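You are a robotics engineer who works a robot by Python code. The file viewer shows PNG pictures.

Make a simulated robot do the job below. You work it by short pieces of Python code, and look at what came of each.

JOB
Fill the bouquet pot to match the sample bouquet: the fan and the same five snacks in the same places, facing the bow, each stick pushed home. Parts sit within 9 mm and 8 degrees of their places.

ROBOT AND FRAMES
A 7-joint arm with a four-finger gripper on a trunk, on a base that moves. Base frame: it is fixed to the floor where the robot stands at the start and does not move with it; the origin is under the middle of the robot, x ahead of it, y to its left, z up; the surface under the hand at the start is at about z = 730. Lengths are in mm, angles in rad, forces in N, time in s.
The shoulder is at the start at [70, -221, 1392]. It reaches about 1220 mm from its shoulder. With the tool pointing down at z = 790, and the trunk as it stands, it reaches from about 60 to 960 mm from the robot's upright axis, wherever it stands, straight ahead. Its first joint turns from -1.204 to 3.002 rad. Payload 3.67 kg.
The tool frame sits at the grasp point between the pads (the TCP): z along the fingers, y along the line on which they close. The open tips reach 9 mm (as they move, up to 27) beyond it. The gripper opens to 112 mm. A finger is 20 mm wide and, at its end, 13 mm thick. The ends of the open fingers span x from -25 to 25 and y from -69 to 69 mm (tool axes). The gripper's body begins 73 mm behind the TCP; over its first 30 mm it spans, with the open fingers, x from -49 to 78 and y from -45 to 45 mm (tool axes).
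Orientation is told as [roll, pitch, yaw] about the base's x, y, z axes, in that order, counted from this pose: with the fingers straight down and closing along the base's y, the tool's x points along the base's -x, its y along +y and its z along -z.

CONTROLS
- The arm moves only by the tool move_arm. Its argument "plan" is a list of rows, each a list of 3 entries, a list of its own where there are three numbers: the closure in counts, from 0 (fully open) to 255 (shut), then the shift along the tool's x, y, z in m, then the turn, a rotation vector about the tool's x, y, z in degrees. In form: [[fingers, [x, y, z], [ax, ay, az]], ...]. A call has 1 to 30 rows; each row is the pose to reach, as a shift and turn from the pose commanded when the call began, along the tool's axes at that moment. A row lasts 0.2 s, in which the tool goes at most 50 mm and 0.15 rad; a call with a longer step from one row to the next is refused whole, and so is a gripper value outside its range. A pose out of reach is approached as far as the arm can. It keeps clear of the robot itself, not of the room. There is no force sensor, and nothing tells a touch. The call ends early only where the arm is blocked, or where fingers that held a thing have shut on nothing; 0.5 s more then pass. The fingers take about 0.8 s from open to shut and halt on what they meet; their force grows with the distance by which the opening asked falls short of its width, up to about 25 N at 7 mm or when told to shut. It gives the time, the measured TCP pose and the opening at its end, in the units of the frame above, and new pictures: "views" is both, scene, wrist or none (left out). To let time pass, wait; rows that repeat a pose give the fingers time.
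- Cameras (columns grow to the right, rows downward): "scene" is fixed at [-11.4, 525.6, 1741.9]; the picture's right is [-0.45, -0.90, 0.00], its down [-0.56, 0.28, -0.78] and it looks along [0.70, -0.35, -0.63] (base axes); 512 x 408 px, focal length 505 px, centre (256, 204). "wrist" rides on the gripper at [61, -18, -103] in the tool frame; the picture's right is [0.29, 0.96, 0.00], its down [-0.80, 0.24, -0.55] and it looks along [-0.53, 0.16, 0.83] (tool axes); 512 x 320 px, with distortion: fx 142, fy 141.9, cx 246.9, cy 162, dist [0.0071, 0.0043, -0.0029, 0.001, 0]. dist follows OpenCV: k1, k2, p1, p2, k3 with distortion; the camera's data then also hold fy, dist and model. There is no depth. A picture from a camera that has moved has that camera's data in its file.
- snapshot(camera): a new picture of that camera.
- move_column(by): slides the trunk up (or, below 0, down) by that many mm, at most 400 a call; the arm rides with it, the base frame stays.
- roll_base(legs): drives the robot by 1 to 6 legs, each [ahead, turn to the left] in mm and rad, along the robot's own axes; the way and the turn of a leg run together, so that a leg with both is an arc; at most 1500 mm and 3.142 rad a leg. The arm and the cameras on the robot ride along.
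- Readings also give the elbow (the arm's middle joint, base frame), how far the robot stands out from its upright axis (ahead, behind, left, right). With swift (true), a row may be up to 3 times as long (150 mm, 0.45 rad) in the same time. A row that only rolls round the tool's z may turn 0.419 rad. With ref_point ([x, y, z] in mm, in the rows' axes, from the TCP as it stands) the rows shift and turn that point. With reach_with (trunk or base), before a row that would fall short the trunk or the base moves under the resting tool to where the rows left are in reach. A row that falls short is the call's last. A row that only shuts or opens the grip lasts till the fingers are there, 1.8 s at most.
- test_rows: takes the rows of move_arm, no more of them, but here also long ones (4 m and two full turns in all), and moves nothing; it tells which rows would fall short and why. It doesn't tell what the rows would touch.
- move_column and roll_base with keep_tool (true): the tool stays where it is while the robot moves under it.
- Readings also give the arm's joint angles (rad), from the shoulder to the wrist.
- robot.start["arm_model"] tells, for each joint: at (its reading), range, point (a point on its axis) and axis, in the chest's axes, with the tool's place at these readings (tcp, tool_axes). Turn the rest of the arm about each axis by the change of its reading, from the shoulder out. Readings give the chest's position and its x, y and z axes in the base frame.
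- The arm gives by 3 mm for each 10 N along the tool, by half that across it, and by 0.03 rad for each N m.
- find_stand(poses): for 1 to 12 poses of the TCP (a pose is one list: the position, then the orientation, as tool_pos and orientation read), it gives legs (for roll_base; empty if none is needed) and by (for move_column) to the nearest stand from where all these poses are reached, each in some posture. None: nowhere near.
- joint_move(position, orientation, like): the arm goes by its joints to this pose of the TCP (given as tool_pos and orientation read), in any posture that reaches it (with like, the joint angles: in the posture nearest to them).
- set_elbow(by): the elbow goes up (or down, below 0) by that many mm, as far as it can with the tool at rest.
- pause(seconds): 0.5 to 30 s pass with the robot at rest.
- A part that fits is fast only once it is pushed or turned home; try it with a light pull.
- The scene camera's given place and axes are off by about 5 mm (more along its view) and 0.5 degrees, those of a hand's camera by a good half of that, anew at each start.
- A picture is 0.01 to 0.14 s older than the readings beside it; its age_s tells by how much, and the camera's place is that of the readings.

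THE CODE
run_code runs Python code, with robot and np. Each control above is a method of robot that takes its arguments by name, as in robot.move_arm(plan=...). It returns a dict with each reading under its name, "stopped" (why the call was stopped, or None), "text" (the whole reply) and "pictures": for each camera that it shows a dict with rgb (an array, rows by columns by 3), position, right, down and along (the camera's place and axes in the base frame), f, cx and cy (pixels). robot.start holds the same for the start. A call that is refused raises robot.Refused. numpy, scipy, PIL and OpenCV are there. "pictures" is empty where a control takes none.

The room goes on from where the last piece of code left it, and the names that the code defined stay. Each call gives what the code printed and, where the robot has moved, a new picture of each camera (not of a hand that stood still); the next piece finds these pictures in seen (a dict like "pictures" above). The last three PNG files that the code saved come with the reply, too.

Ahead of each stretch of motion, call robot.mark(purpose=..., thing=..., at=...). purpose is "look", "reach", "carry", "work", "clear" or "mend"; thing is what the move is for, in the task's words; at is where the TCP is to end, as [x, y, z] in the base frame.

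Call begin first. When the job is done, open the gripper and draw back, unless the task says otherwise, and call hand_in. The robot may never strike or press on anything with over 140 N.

Request:
begin()

```text
The code runs in /workdir/runs/start0.
time_s: 0.0
tool_pos: [528.8, -763.7, 1089.8]
orientation: [0.001, -0.001, 0.0]
opening: 111.9
joint angles: [2.498, 0.637, -0.641, 1.705, -0.042, -0.564, -0.834]
elbow: [336.6, -546.9, 1700.1]
trunk travel left (down, up): [-840.0, 0.0]
robot x, y, heading: [-1.0, 2.3, 0.005]
stands out: [599.0, 280.0, 300.0, 842.0]
chest position: [0.2, -1.5, 1391.8]
chest axes: [[1.0, 0.0, -0.0003], [0.0, 1.0, 0.0008], [0.0003, -0.0008, 1.0]]
at 0 s; pictures: scene, wrist
```

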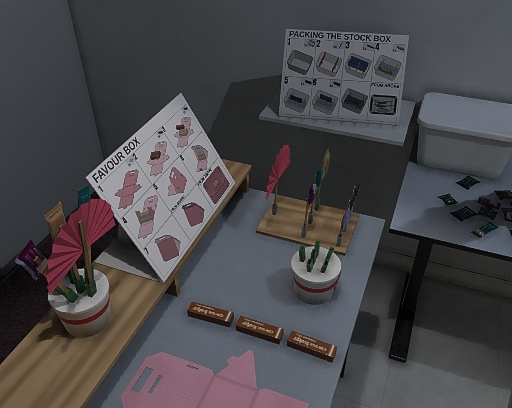

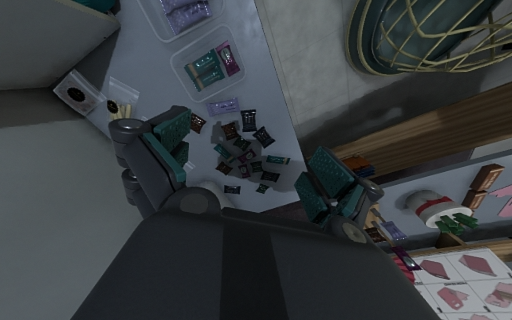

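```python
from PIL import Image
import cv2, json
s=robot.start
print(s.keys())
for k,v in s.items():
    if k not in('pictures',): print(k,v)
for c,p in s['pictures'].items():
    print(c,{k:v for k,v in p.items() if k!='rgb'})
def crop(p,box,sc,name,gain=1.0):
    im=p['rgb'] if isinstance(p,dict) else p
    x0,y0,x1,y1=box
    a=im[y0:y1,x0:x1].astype(np.float32)
    a=cv2.resize(a,None,fx=sc,fy=sc,interpolation=cv2.INTER_CUBIC)
    a=np.clip(a*gain,0,255).astype(np.uint8)
    Image.fromarray(a).save(name)
sp=s['pictures']['scene']
crop(sp,(0,0,512,408),2.5,'a.png',1.4)
crop(sp,(0,170,140,350),6,'b.png',1.6)
crop(sp,(245,130,385,315),6,'c.png',1.6)
```

```text
dict_keys(['stopped', 'text', 'time_s', 'tool_pos', 'orientation', 'opening', 'joint angles', 'elbow', 'trunk travel left (down, up)', 'robot x, y, heading', 'stands out', 'chest position', 'chest axes', 'pictures', 'arm_model'])
stopped None
text time_s: 0.0
tool_pos: [528.8, -763.7, 1089.8]
orientation: [0.001, -0.001, 0.0]
opening: 111.9
joint angles: [2.498, 0.637, -0.641, 1.705, -0.042, -0.564, -0.834]
elbow: [336.6, -546.9, 1700.1]
trunk travel left (down, up): [-840.0, 0.0]
robot x, y, heading: [-1.0, 2.3, 0.005]
stands out: [599.0, 280.0, 300.0, 842.0]
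chest position: [0.2, -1.5, 1391.8]
chest axes: [[1.0, 0.0, -0.0003], [0.0, 1.0, 0.0008], [0.0003, -0.0008, 1.0]]
time_s 0.0
tool_pos [528.8, -763.7, 1089.8]
orientation [0.001, -0.001, 0.0]
opening 111.9
joint angles [2.498, 0.637, -0.641, 1.705, -0.042, -0.564, -0.834]
elbow [336.6, -546.9, 1700.1]
trunk travel left (down, up) [-840.0, 0.0]
robot x, y, heading [-1.0, 2.3, 0.005]
stands out [599.0, 280.0, 300.0, 842.0]
chest position [0.2, -1.5, 1391.8]
chest axes [[1.0, 0.0, -0.0003], [0.0, 1.0, 0.0008], [0.0003, -0.0008, 1.0]]
arm_model {'at': [2.49757, 0.63705, -0.64054, 1.70484, -0.04206, -0.56374, -0.83479], 'range': [[-1.15192, 2.96706], [-0.40143, 2.56563], [-2.56563, 2.56563], [0.03491, 2.51327], [-2.86234, 2.86234], [-2.00713, 2.00713], [-3.00197, 3.00197]], 'point': [[69.6, -135.0, 0.2], [69.6, -220.3, 0.3], [144.9, -313.0, 100.6], [336.2, -546.9, 306.9], [411.0, -631.9, 196.8], [528.3, -761.5, -78.8], [528.4, -761.6, -133.8]], 'axis': [[0.0, -1.0, 0.0008], [0.7999, -0.0005, -0.6002], [0.4825, -0.5943, 0.6435], [0.7643, 0.6445, 0.0222], [0.3596, -0.3973, -0.8443], [-0.7411, -0.6714, 0.0003], [0.001, -0.0016, -1.0]], 'slides': [False, False, False, False, False, False, False], 'tcp': [528.6, -761.9, -300.3], 'tool_axes': [[-1.0, -0.0001, -0.001], [-0.0001, 1.0, -0.0016], [0.001, -0.0016, -1.0]]}
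scene {'position': array([ -11.4,  525.6, 1741.9]), 'right': array([-0.4453, -0.8954,  0.    ]), 'down': array([-0.5614,  0.2792, -0.779 ]), 'along': array([ 0.6975, -0.3469, -0.627 ]), 'f': 505.3, 'cx': 256.0, 'cy': 204.0, 'age_s': 0.033}
wrist {'position': array([ 468.2, -782.9, 1193.5]), 'right': array([-2.887e-01,  9.575e-01, -5.000e-04]), 'down': array([0.797 , 0.2406, 0.554 ]), 'along': array([ 0.5305,  0.1596, -0.8324]), 'f': 142.0, 'cx': 246.9, 'cy': 162.0, 'fy': 141.9, 'dist': array([ 0.0071,  0.0043, -0.0029,  0.001 ,  0.    ]), 'model': 'radial', 'age_s': 0.019}
at 0 s; pictures: a.png, b.png, c.png
```

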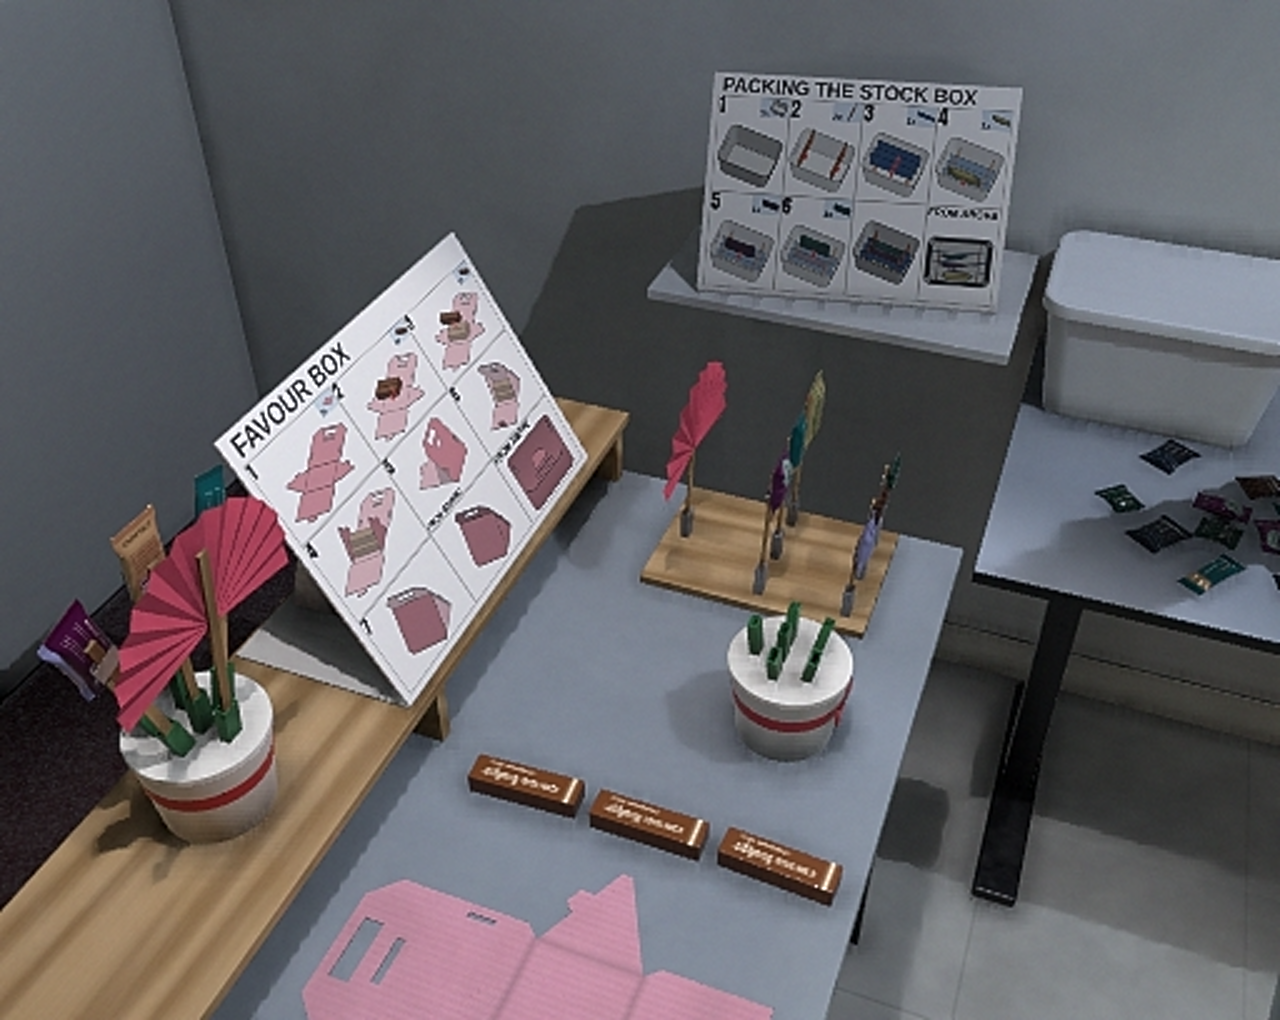

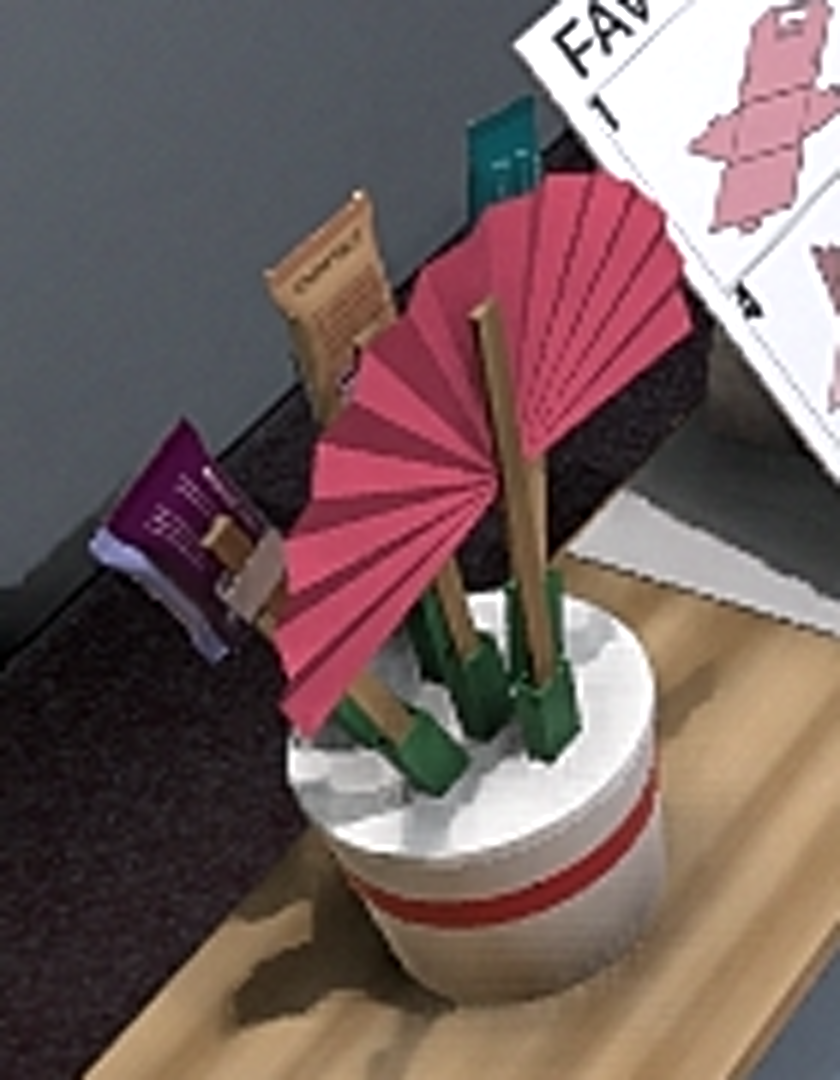

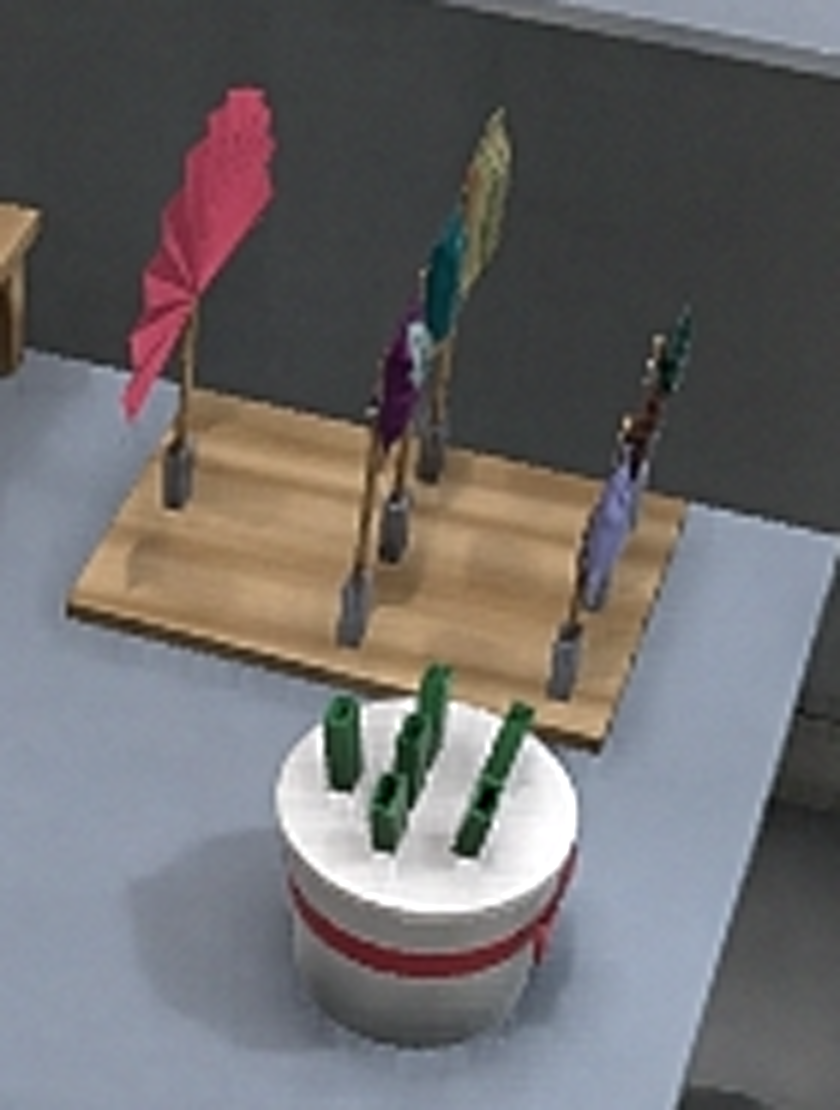

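```python
def avg(cam,n=8):
    ps=[robot.snapshot(camera=cam) for _ in range(n)]
    ps=[p['pictures'][cam] if 'pictures' in p else p for p in ps]
    p=dict(ps[-1]); p['rgb']=np.mean([q['rgb'].astype(np.float32) for q in ps],0)
    return p
def Kd(p):
    return np.array([[p['f'],0,p['cx']],[0,p.get('fy',p['f']),p['cy']],[0,0,1.]]), np.array(p.get('dist',np.zeros(5)),float)
def Rc(p): return np.array([p['right'],p['down'],p['along']]).T
def ray(p,u,v):
    K,d=Kd(p)
    x=cv2.undistortPoints(np.array([[[u,v]]],float),K,d)[0,0]
    r=Rc(p)@np.array([x[0],x[1],1]); return r/np.linalg.norm(r)
def atz(p,u,v,z):
    r=ray(p,u,v); o=np.array(p['position']); return o+r*(z-o[2])/r[2]
def proj(p,P):
    K,d=Kd(p); P=np.atleast_2d(np.array(P,float))
    Q=(P-np.array(p['position']))@Rc(p)
    return cv2.projectPoints(Q,np.zeros(3),np.zeros(3),K,d)[0][:,0]
def tri(obs):
    A=np.zeros((3,3));b=np.zeros(3)
    for p,u,v in obs:
        r=ray(p,u,v);M=np.eye(3)-np.outer(r,r);A+=M;b+=M@np.array(p['position'])
    X=np.linalg.solve(A,b)
    return X,[np.round(proj(p,X)[0]-(u,v),1) for p,u,v in obs]
np.set_printoptions(precision=3,suppress=True)
S0=avg('scene',12); W0=avg('wrist',12)
crop(W0,(0,0,512,320),3,'a.png',1.6)
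crop(W0,(350,150,512,320),7,'b.png',1.8)
crop(S0,(280,230,355,310),13,'c.png',1.4)
for n,(u,v) in dict(pot=(315,293),rack1=(257,232),rack2=(345,253),rack3=(359,215),corner=(384,219),edge=(332,407),c2=(389,230)).items():
    print(n,atz(S0,u,v,730))
```

```text
pot [712.395  -7.056 730.   ]
rack1 [993.469  22.492 730.   ]
rack2 [ 801.857 -162.214  730.   ]
rack3 [ 922.797 -296.763  730.   ]
corner [ 872.727 -354.475  730.   ]
edge [424.584 127.919 730.   ]
c2 [ 825.029 -336.322  730.   ]
at 0 s; pictures: a.png, b.png, c.png
```

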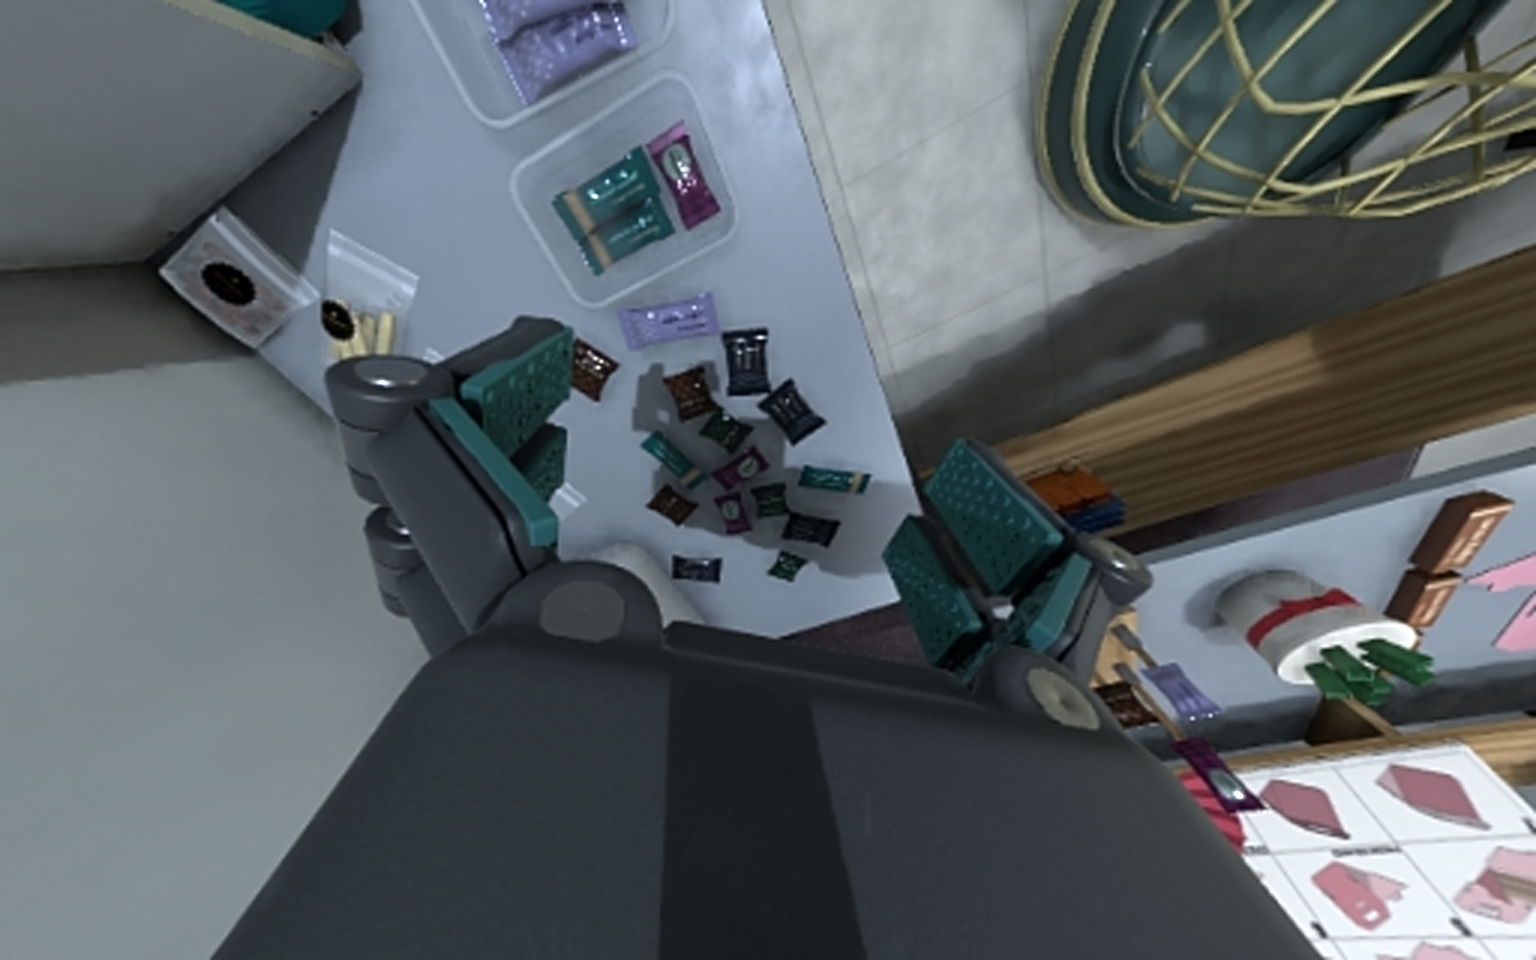

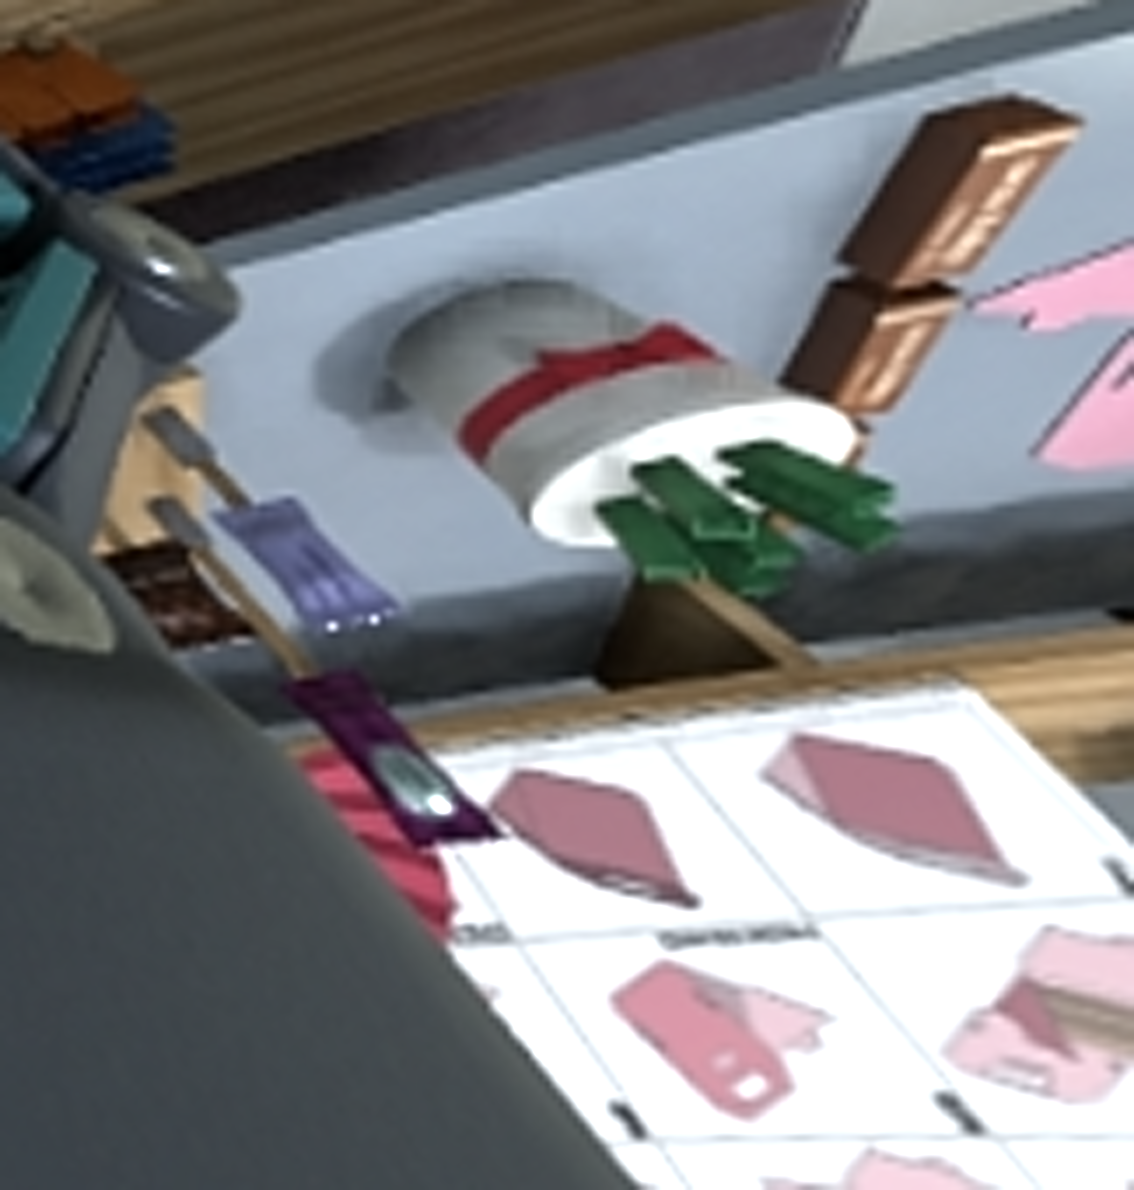

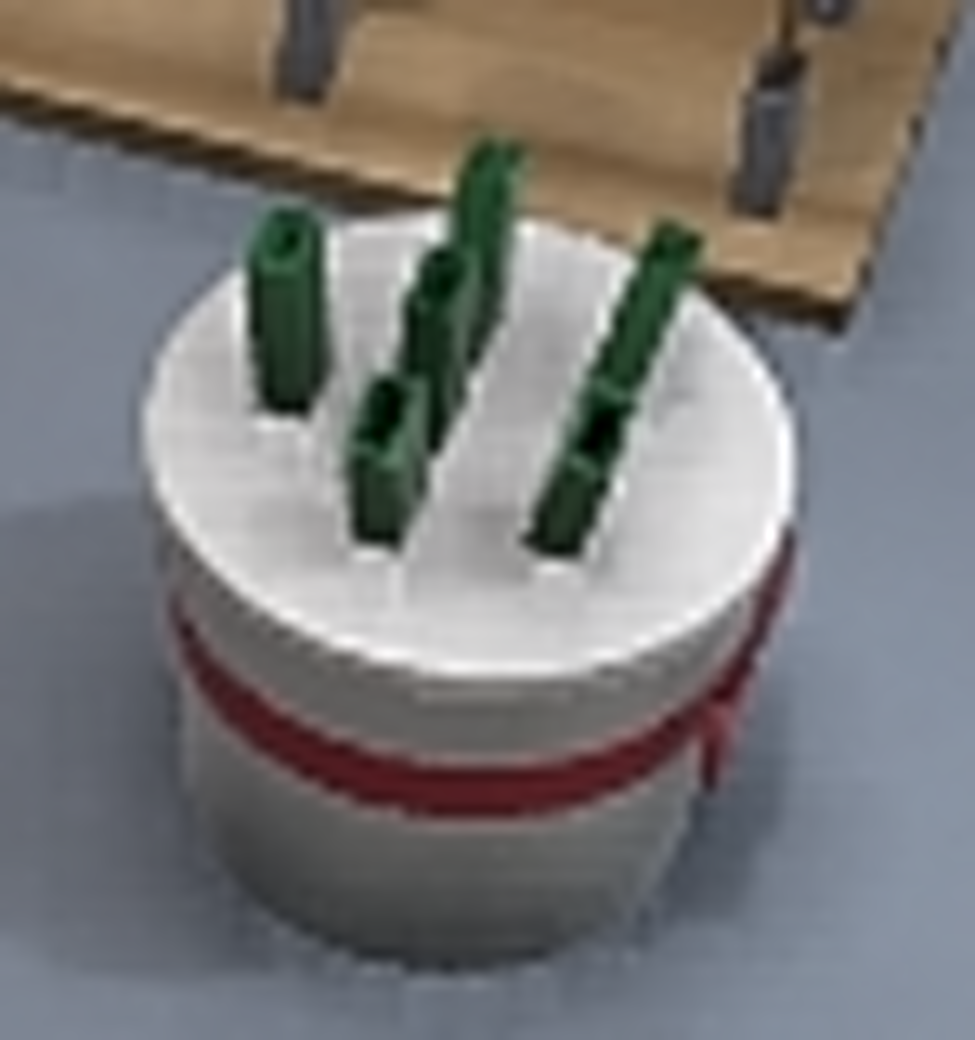

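```python
def px(box,sc,x,y): return (box[0]+(x+.5)/sc-.5, box[1]+(y+.5)/sc-.5)
print('pot top',tri([(S0,*px((280,230),13,470,445)),(W0,*px((350,150),7,698,470))]))
print('lav socket base',tri([(S0,*px((280,230),13,757,205)),(W0,*px((350,150),7,155,415))]))
print('purple socket base',tri([(S0,*px((280,230),13,300,92)),(W0,*px((350,150),7,160,502))]))
print('bar corner',tri([(S0,841/2.5,864/2.5),(W0,*px((350,150),7,978,147))]))
def rect(p,target,fov,name=None,size=900,gain=1.5,up=(0,0,1)):
    o=np.array(p['position']);a=np.array(target,float)-o;a/=np.linalg.norm(a)
    r=np.cross(a,up);r/=np.linalg.norm(r);d=np.cross(a,r)
    f=size/2/np.tan(np.radians(fov/2))
    uu,vv=np.meshgrid(np.arange(size),np.arange(size))
    D=a+((uu-size/2)/f)[...,None]*r+((vv-size/2)/f)[...,None]*d
    Q=D@Rc(p); x=Q[...,0]/np.maximum(Q[...,2],1e-3);y=Q[...,1]/np.maximum(Q[...,2],1e-3)
    K,k=Kd(p);r2=x*x+y*y;g=1+k[0]*r2+k[1]*r2*r2
    xd=x*g+2*k[2]*x*y+k[3]*(r2+2*x*x);yd=y*g+k[2]*(r2+2*y*y)+2*k[3]*x*y
    im=cv2.remap(p['rgb'].astype(np.float32),(K[0,0]*xd+K[0,2]).astype(np.float32),(K[1,1]*yd+K[1,2]).astype(np.float32),cv2.INTER_CUBIC)
    q=dict(position=o,right=r,down=d,along=a,f=f,cx=size/2,cy=size/2,rgb=np.clip(im*gain,0,255).astype(np.uint8))
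    if name: Image.fromarray(q['rgb']).save(name)
    return q
```

```text
pot top (array([688.823,  18.698, 874.243]), [array([-0.3, -0.7]), array([ 0.1, -0.5])])
lav socket base (array([ 796.339, -123.907,  789.568]), [array([-0.9, -2.3]), array([ 0.2, -1.5])])
purple socket base (array([868.23 , -55.295, 790.169]), [array([-0.6, -2.1]), array([ 0.1, -1.3])])
bar corner (array([519.056,  66.371, 798.554]), [array([-1.5, -2.4]), array([ 0.8, -1.7])])
at 0 s; pictures: none, as the robot has not moved
```

```python
S0=avg('scene',24)
crop(S0,(255,135,375,260),9,'a.png',1.7)
crop(S0,(5,175,125,340),7,'b.png',1.8)
crop(S0,(295,140,370,255),10,'c.png',2.0)
```

```text
at 0 s; pictures: a.png, b.png, c.png
```

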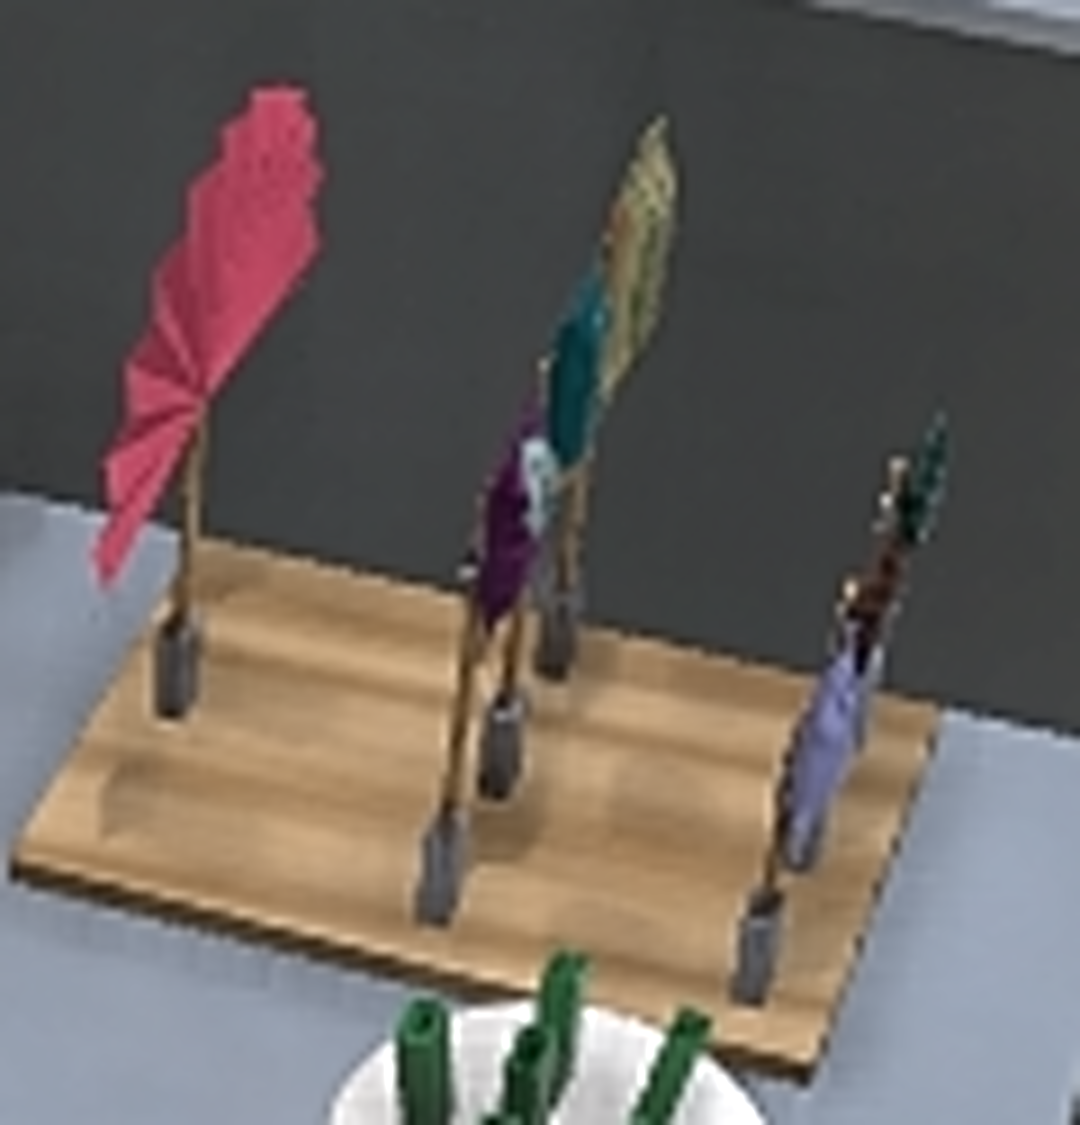

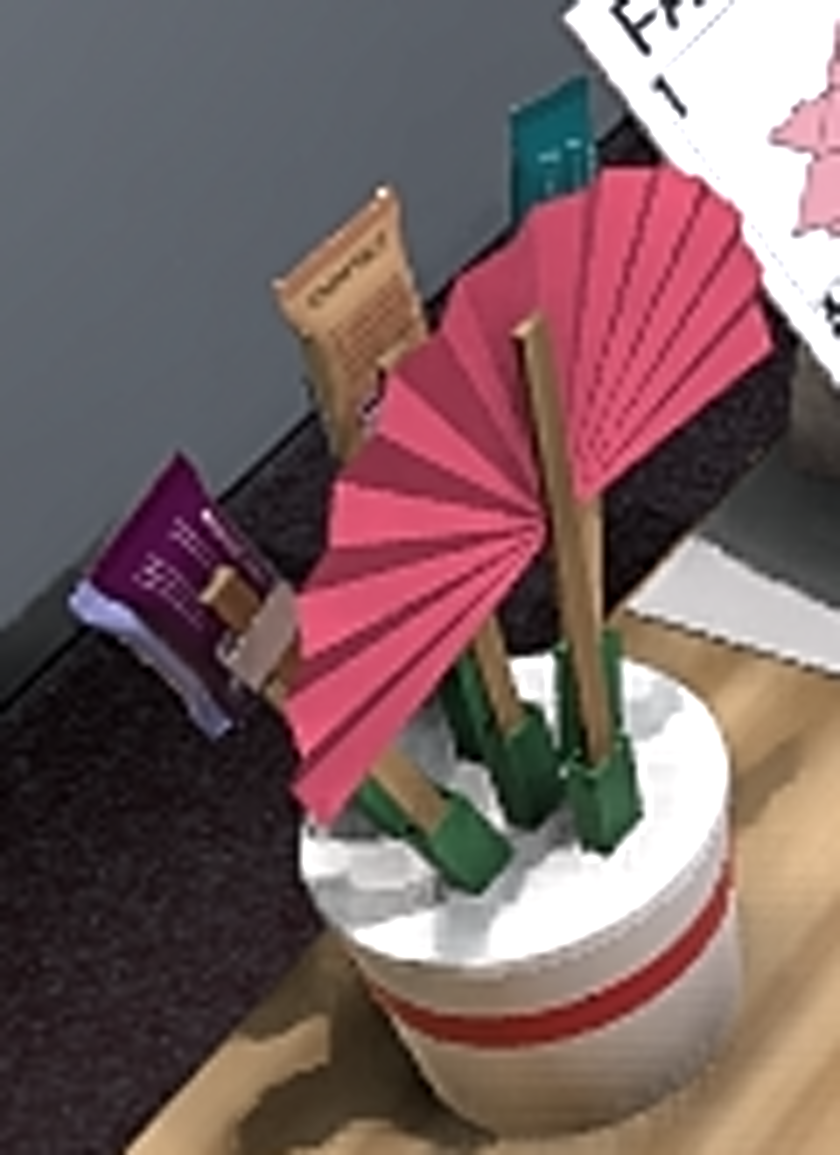

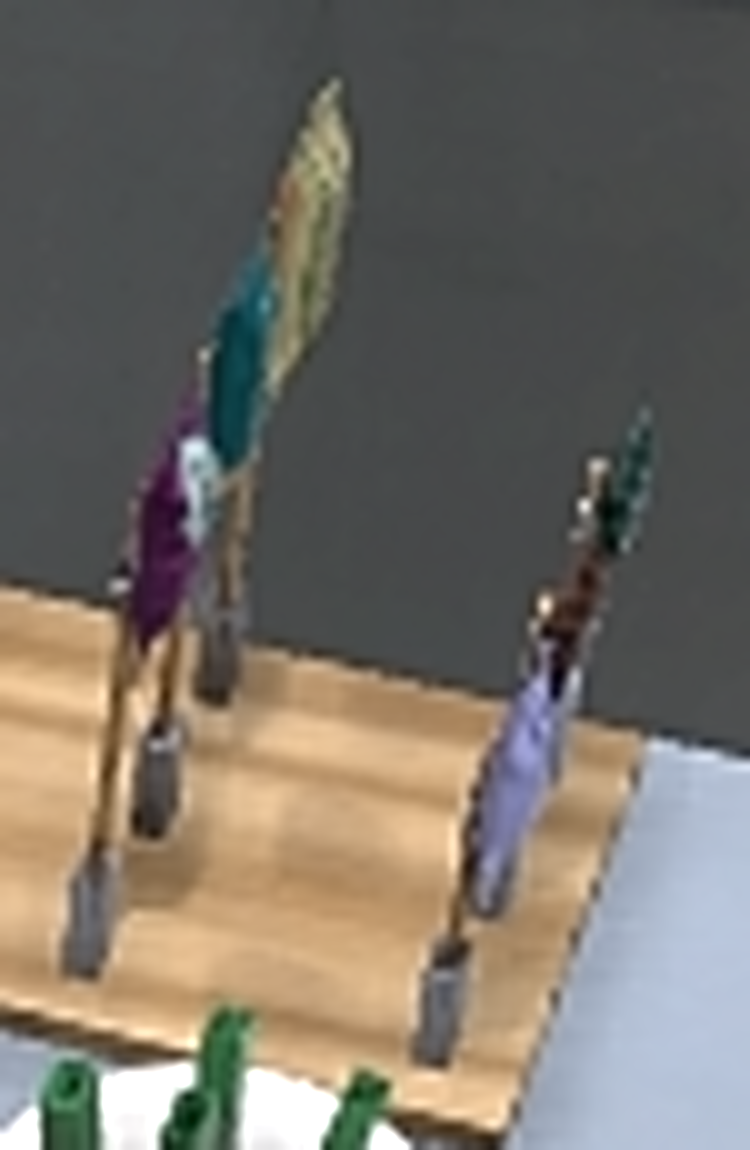

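```python
B=(255,135)
zr=788
def atplane(p,u,v,P0,n):
    r=ray(p,u,v);o=np.array(p['position']);return o+r*(np.dot(np.array(P0)-o,n)/np.dot(r,n))
cs={n:atz(S0,*px(B,9,*q),zr) for n,q in dict(a=(12,857),b=(812,1066),c=(942,712),d=(203,538)).items()}
print(cs)
for a,b in('ab','bc','dc','ad'):
    d=cs[b]-cs[a];print(a,b,np.linalg.norm(d),np.degrees(np.arctan2(d[1],d[0])))
ft={n:atz(S0,*px(B,9,*q),zr) for n,q in dict(fan=(174,708),purple=(436,915),teal=(497,790),tan=(553,672),lav=(751,995),brown=(799,862)).items()}
print(ft)
nrm=cs['b']-cs['a'];nrm/=np.linalg.norm(nrm); lat=np.cross([0,0,1],nrm)
for n,qs in dict(fan=[(180,625),(203,400),(228,130)],purple=[(446,825),(490,600),(525,430)],teal=[(505,705),(570,450),(590,290)],tan=[(562,595),(620,370),(645,150)],lav=[(765,903),(810,810),(850,680)]).items():
    print(n,[atplane(S0,*px(B,9,*q),ft[n],lat) for q in qs])
P=(280,230)
print([atz(S0,*px(P,13,*q),874) for q in [(143,425),(797,465),(490,676),(455,213)]])
print({n:atz(S0,*px(P,13,*q),874) for n,q in dict(fan=(290,395),L=(380,525),M=(425,435),R=(470,350),FL=(560,540),FR=(610,420)).items()})
for z in (940,960,980,1000):
    a,b=[atz(S0,*px((5,175),7,*q),z) for q in [(300,850),(728,770)]];print(z,(a+b)/2,np.linalg.norm(a-b))
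print('edge',atz(S0,332,407,778),atz(S0,384,219,778))
print('card',atz(S0,164,282,880),atz(S0,235,184,880))
```

```text
{'a': array([945.673,  49.953, 788.   ]), 'b': array([ 755.509, -122.255,  788.   ]), 'c': array([ 873.981, -253.789,  788.   ]), 'd': array([1063.337,  -81.636,  788.   ])}
a b 256.5496090196653 -137.83677127220747
b c 177.02230701540967 -47.99089673279431
d c 255.9145288339452 -137.72433446344724
a d 176.52296314487555 -48.197629027621396
{'fan': array([987.533, -30.039, 788.   ]), 'purple': array([863.002, -55.727, 788.   ]), 'teal': array([ 905.343, -103.379,  788.   ]), 'tan': array([ 948.165, -150.842,  788.   ]), 'lav': array([ 789.382, -123.096,  788.   ]), 'brown': array([ 833.454, -170.404,  788.   ])}
fan [array([986.627, -30.86 , 823.211]), array([982.674, -34.439, 914.116]), array([ 978.926,  -37.833, 1013.867])]
purple [array([862.332, -56.334, 825.416]), array([856.549, -61.57 , 915.315]), array([852.119, -65.582, 978.49 ])]
teal [array([ 905.224, -103.486,  823.477]), array([ 895.607, -112.195,  927.073]), array([ 894.576, -113.129,  985.611])]
tan [array([ 947.779, -151.192,  820.625]), array([ 939.282, -158.887,  913.647]), array([ 938.745, -159.373,  995.152])]
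lav [array([ 789.133, -123.322,  825.849]), array([ 782.285, -129.524,  865.647]), array([ 777.908, -133.487,  916.718])]
[array([717.973,  70.41 , 874.   ]), array([655.737, -31.785, 874.   ]), array([636.606,  45.973, 874.   ]), array([740.681, -10.811, 874.   ])]
{'fan': array([712.605,  42.204, 874.   ]), 'L': array([676.786,  44.401, 874.   ]), 'M': array([692.626,  25.208, 874.   ]), 'R': array([707.818,   6.133, 874.   ]), 'FL': array([659.087,  17.176, 874.   ]), 'FR': array([680.731,  -7.366, 874.   ])}
940 [788.747 541.989 940.   ] 123.14358926248732
960 [768.791 541.58  960.   ] 120.072293857512
980 [748.835 541.171 980.   ] 117.00099845253656
1000 [ 728.878  540.763 1000.   ] 113.92970304756126
edge [403.903 146.783 778.   ] [ 830.788 -312.728  778.   ]
card [786.677 363.225 880.   ] [1055.881   61.897  880.   ]
at 0 s; pictures: none, as the robot has not moved
```

```python
from scipy.spatial.transform import Rotation as Ro, Slerp
from scipy.interpolate import CubicSpline, PchipInterpolator
R0=np.diag([-1.,1,-1])
def Rof(o): return Ro.from_euler('xyz',o).as_matrix()@R0
def oof(R): return Ro.from_matrix(R@R0).as_euler('xyz')
def rot(ax,deg): ax=np.array(ax,float);return Ro.from_rotvec(ax/np.linalg.norm(ax)*np.radians(deg)).as_matrix()
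th=np.radians(42.2); bb=np.array([np.cos(th),np.sin(th),0]); rr=np.array([np.sin(th),-np.cos(th),0]); zz=np.array([0,0,1.])
Rw=Rof([0,0,th+np.pi/2])
cmd=[np.array(s['tool_pos'],float),Rof(s['orientation'])]
Rt=cmd[1]; cam_t=Rt.T@(W0['position']-cmd[0]); cam_R=Rt.T@Rc(W0)
print(cam_t,cam_R.T)
def fakecam(P,R):
    q=dict(W0);M=R@cam_R;q.update(position=P+R@cam_t,right=M[:,0],down=M[:,1],along=M[:,2]);return q
def rows_from(poses,grips):
    P0,Rq=cmd
    return [[int(round(g)),[float(v) for v in Rq.T@(P-P0)/1000],[float(v) for v in np.degrees(Ro.from_matrix(Rq.T@R).as_rotvec())]] for (P,R),g in zip(poses,grips)]
grip=[0]
def path(wps,v=42,w=0.125,blend=25,nmin=2):
    """wps: list of (P,R); corners rounded, eased speed"""
    pts=[(cmd[0],cmd[1])]+[(np.array(P,float),R) for P,R in wps]
    L=[max(np.linalg.norm(b[0]-a[0])/v,Ro.from_matrix(a[1].T@b[1]).magnitude()/w,1e-3) for a,b in zip(pts,pts[1:])]
    T=np.r_[0,np.cumsum(L)];N=600;t=np.linspace(0,T[-1],N)
    X=np.array([np.r_[p[0],Ro.from_matrix(p[1]@pts[0][1].T).as_rotvec()] for p in pts])
    Y=np.array([np.interp(t,T,X[:,i]) for i in range(6)]).T
    k=min(int(blend/v/T[-1]*N),N//3)
    if k>0 and len(pts)>2:
        Yp=np.r_[2*Y[0]-Y[k:0:-1],Y,2*Y[-1]-Y[-2:-k-2:-1]];ker=np.hanning(2*k+3)[1:-1];ker/=ker.sum()
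        Y=np.array([np.convolve(Yp[:,i],ker,'valid') for i in range(6)]).T
    n=nmin
    while True:
        i=np.arange(n)+.5;sp_=np.minimum(1,np.minimum(i,n-i)/2.0);st=sp_/sp_.sum()*T[-1]
        if st.max()<=1.0001:break
        n+=1
    ts=np.cumsum(st)
    Z=np.array([np.interp(ts,t,Y[:,i]) for i in range(6)]).T
    return [(z[:3],Ro.from_rotvec(z[3:]).as_matrix()@pts[0][1]) for z in Z]
last=[s]
def run(poses,g=None,grips=None,verbose=True):
    if grips is None:
        g=grip[0] if g is None else g
        grips=[g]*len(poses)
    r=robot.move_arm(plan=rows_from(poses,grips),views='none')
    cmd[0],cmd[1]=poses[-1][0].copy(),poses[-1][1].copy();grip[0]=grips[-1];last[0]=r
    e=np.array(r['tool_pos'])-cmd[0];er=Ro.from_matrix(cmd[1].T@Rof(r['orientation'])).as_rotvec()
    if verbose: print('t',r['time_s'],'stopped',r['stopped'],'pos',r['tool_pos'],'err(tool)',cmd[1].T@e,'rot(tool,deg)',np.degrees(er),'open',r['opening'],'q',r['joint angles'])
    return r
def test(poses):
    return robot.test_rows(plan=rows_from(poses,[grip[0]]*len(poses)))['text']
V={}
W0.update(tp=np.array(s['tool_pos']),tR=Rof(s['orientation']));V['0']=W0
def shot(name,n=10):
    p=avg('wrist',n);p.update(tp=np.array(last[0]['tool_pos']),tR=Rof(last[0]['orientation']),opening=last[0]['opening']);V[name]=p;return p
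pot=np.array([688,19,874.])
marks=dict(pot=pot+[0,0,35],sample=np.array([800,540,1050.]),sampletop=np.array([772,542,1170.]),lav=ft['lav']+[0,0,110],green=np.array([877,-218,900.]),pur=ft['purple']+[0,0,170],tan=ft['tan']+[0,0,190],fan=ft['fan']+[0,0,200],lavfoot=ft['lav'])
def preview(P,R,name):
    q=fakecam(np.array(P,float),R);im=cv2.resize(W0['rgb'].astype(np.uint8),None,fx=2,fy=2)
    for n,X in marks.items():
        u=proj(q,X)[0]*2
        if np.dot(X-q['position'],q['along'])>0 and abs(u).max()<5000:
            cv2.circle(im,tuple(int(a) for a in u),5,(255,255,0),-1);cv2.putText(im,n,(int(u[0])+5,int(u[1])),0,.6,(255,255,0),1)
    Image.fromarray(im).save(name)
PA=np.array([680,-270,1010.]);RA=rot(rr,18)@Rof([0,0,np.radians(95)])
PB=pot+np.array([0,0,85])-bb*25-rr*20;RB=rot(rr,30)@Rof([0,0,np.radians(140)])
preview(PA,RA,'a.png');preview(PB,RB,'b.png');preview(ft['lav']-bb*8+zz*175,Rw,'c.png')
print(test([(PA,RA),(PB,RB),(ft['lav']+zz*175,Rw),(ft['fan']+zz*215,Rw),(ft['fan']+zz*370,Rw),(pot+zz*280,rot(rr,-8)@Rw),(pot+zz*240+rr*110,rot(bb,22)@Rw),(pot+zz*240-rr*110,rot(bb,-22)@Rw)]))
```

```text
[  60.496  -19.096 -103.78 ] [[ 0.289  0.957  0.001]
 [-0.798  0.241 -0.553]
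 [-0.53   0.159  0.833]]
every row is in reach
at 0 s; pictures: scene, wrist, a.png, b.png, c.png
```

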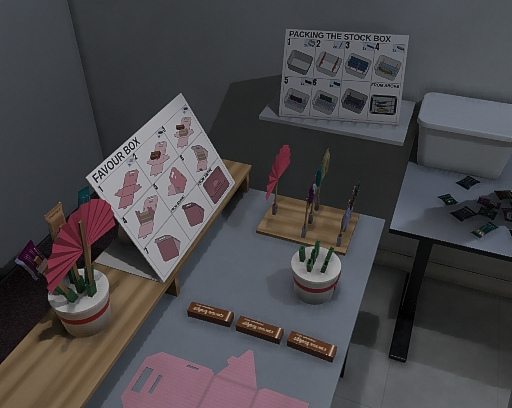

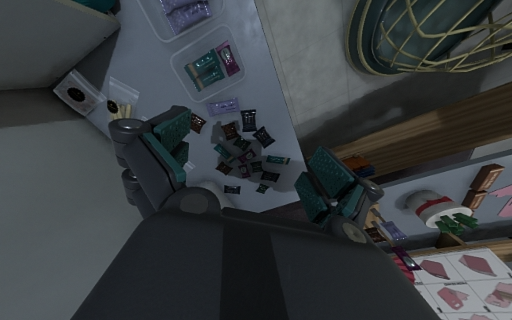

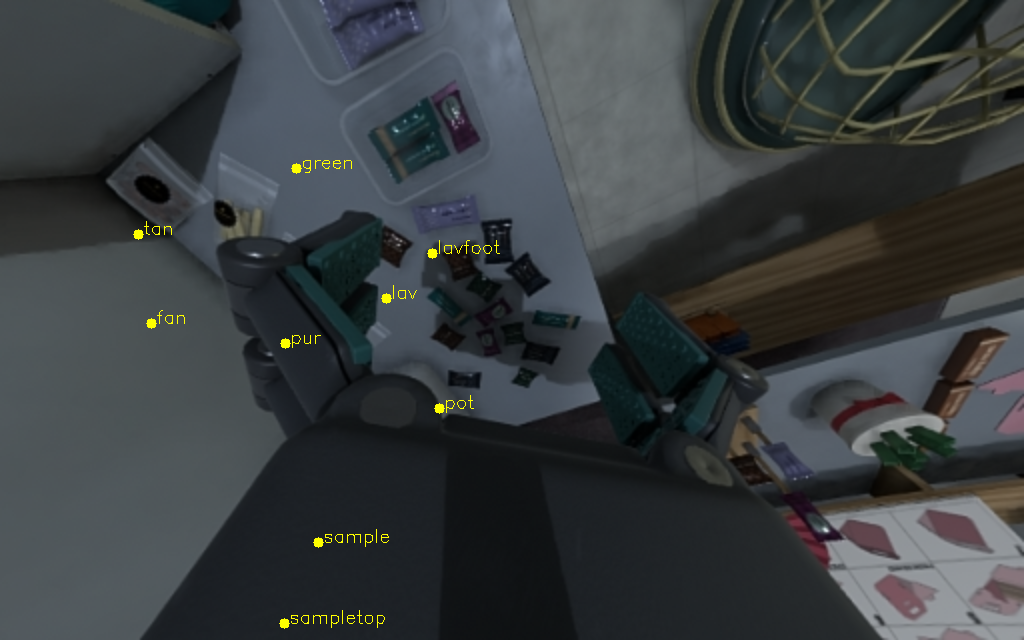

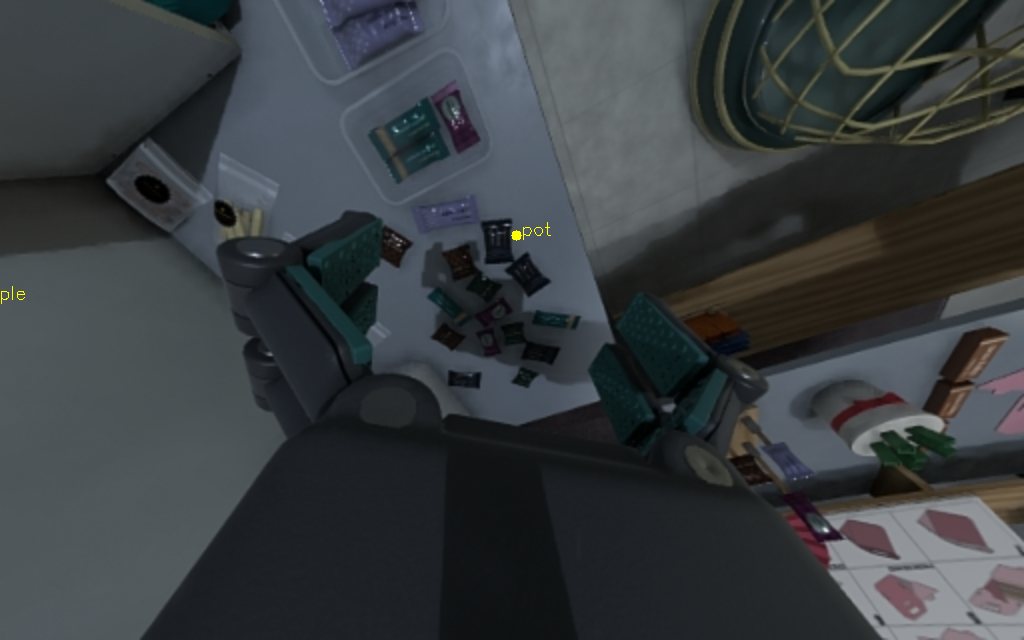

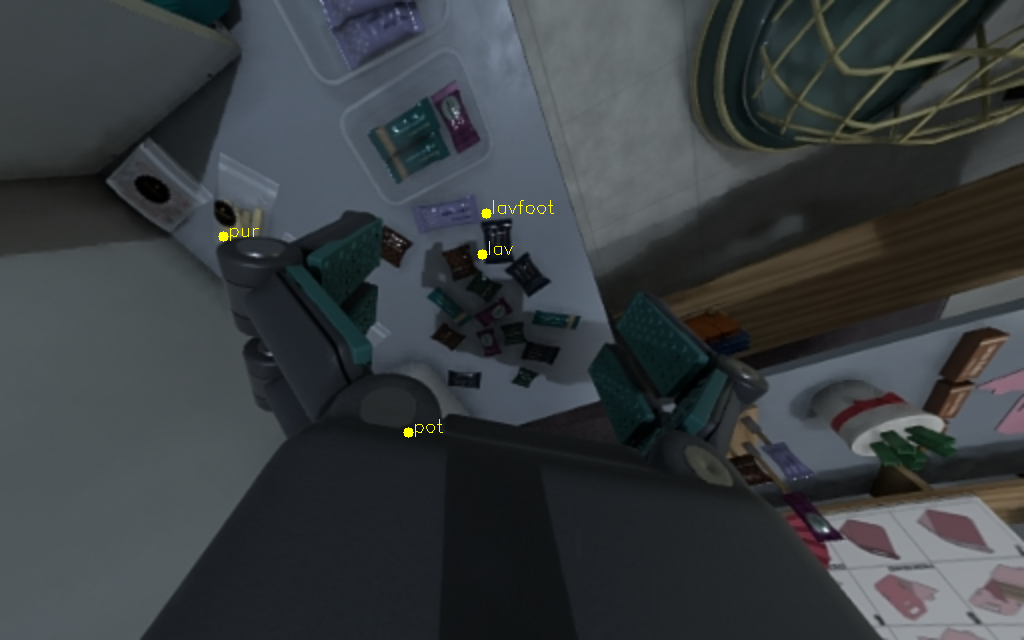

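```python
PA=np.array([670,-130,1010.]);RA=rot(rr,20)@Rof([0,0,np.radians(105)])
PB=pot+np.array([0,0,85])-bb*30-rr*10;RB=rot(rr,35)@Rof([0,0,np.radians(118)])
preview(PA,RA,'a.png');preview(PB,RB,'b.png')
pp=path([(PA,RA)]);print(len(pp),test(pp))
```

```text
18 every row is in reach
at 0 s; pictures: scene, wrist, a.png, b.png
```

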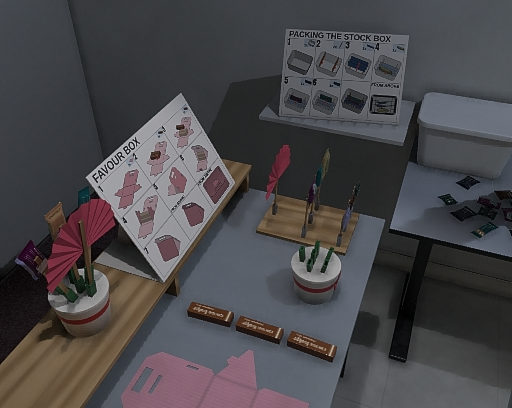

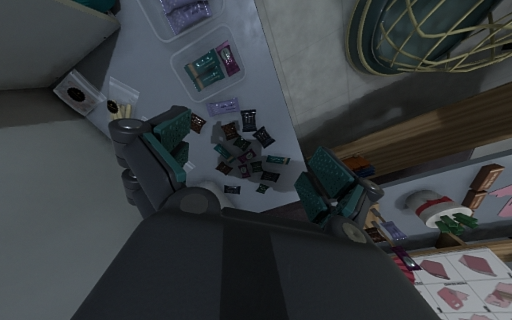

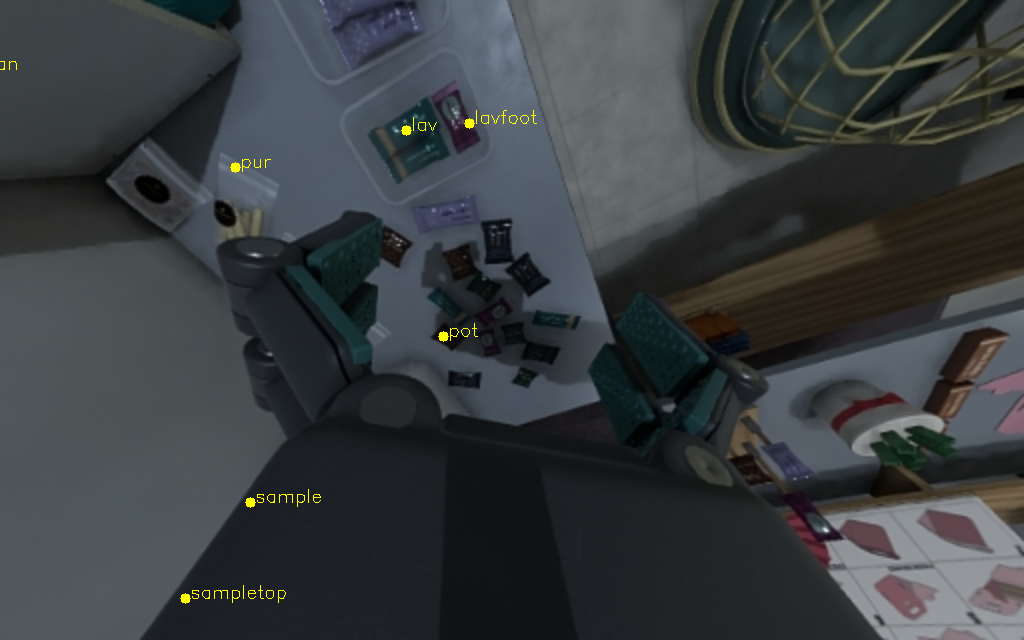

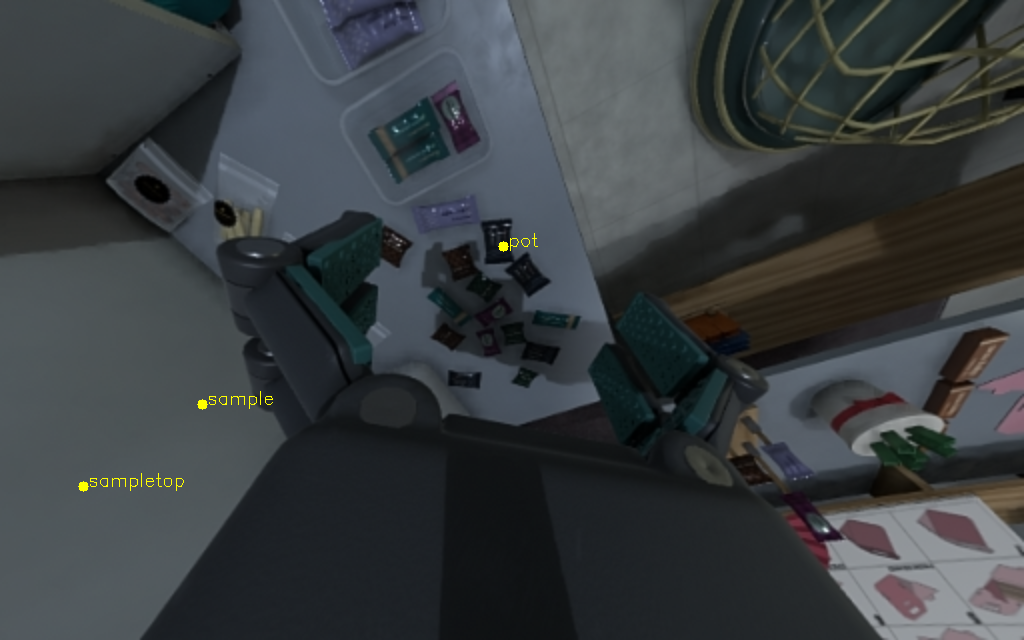

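```python
PA=np.array([665,-190,1010.])
robot.mark(purpose='look',thing='snacks on the rack, on the way to the bouquet pot',at=PA.tolist())
run(path([(PA,RA)]))
A=shot('A');SA=avg('scene',6)
crop(A,(0,0,512,320),3,'a.png',1.5)
qa=rect(A,[880,-110,890],70,'b.png',1100)
```

```text
t 3.9 stopped None pos [664.7, -190.0, 1010.4] err(tool) [-0.146  0.156 -0.452] rot(tool,deg) [-0.049  0.133  0.042] open 111.9 q [2.239, 0.199, 0.096, 2.093, -0.613, 0.106, -1.333]
at 4 s; pictures: scene, wrist, a.png, b.png
```

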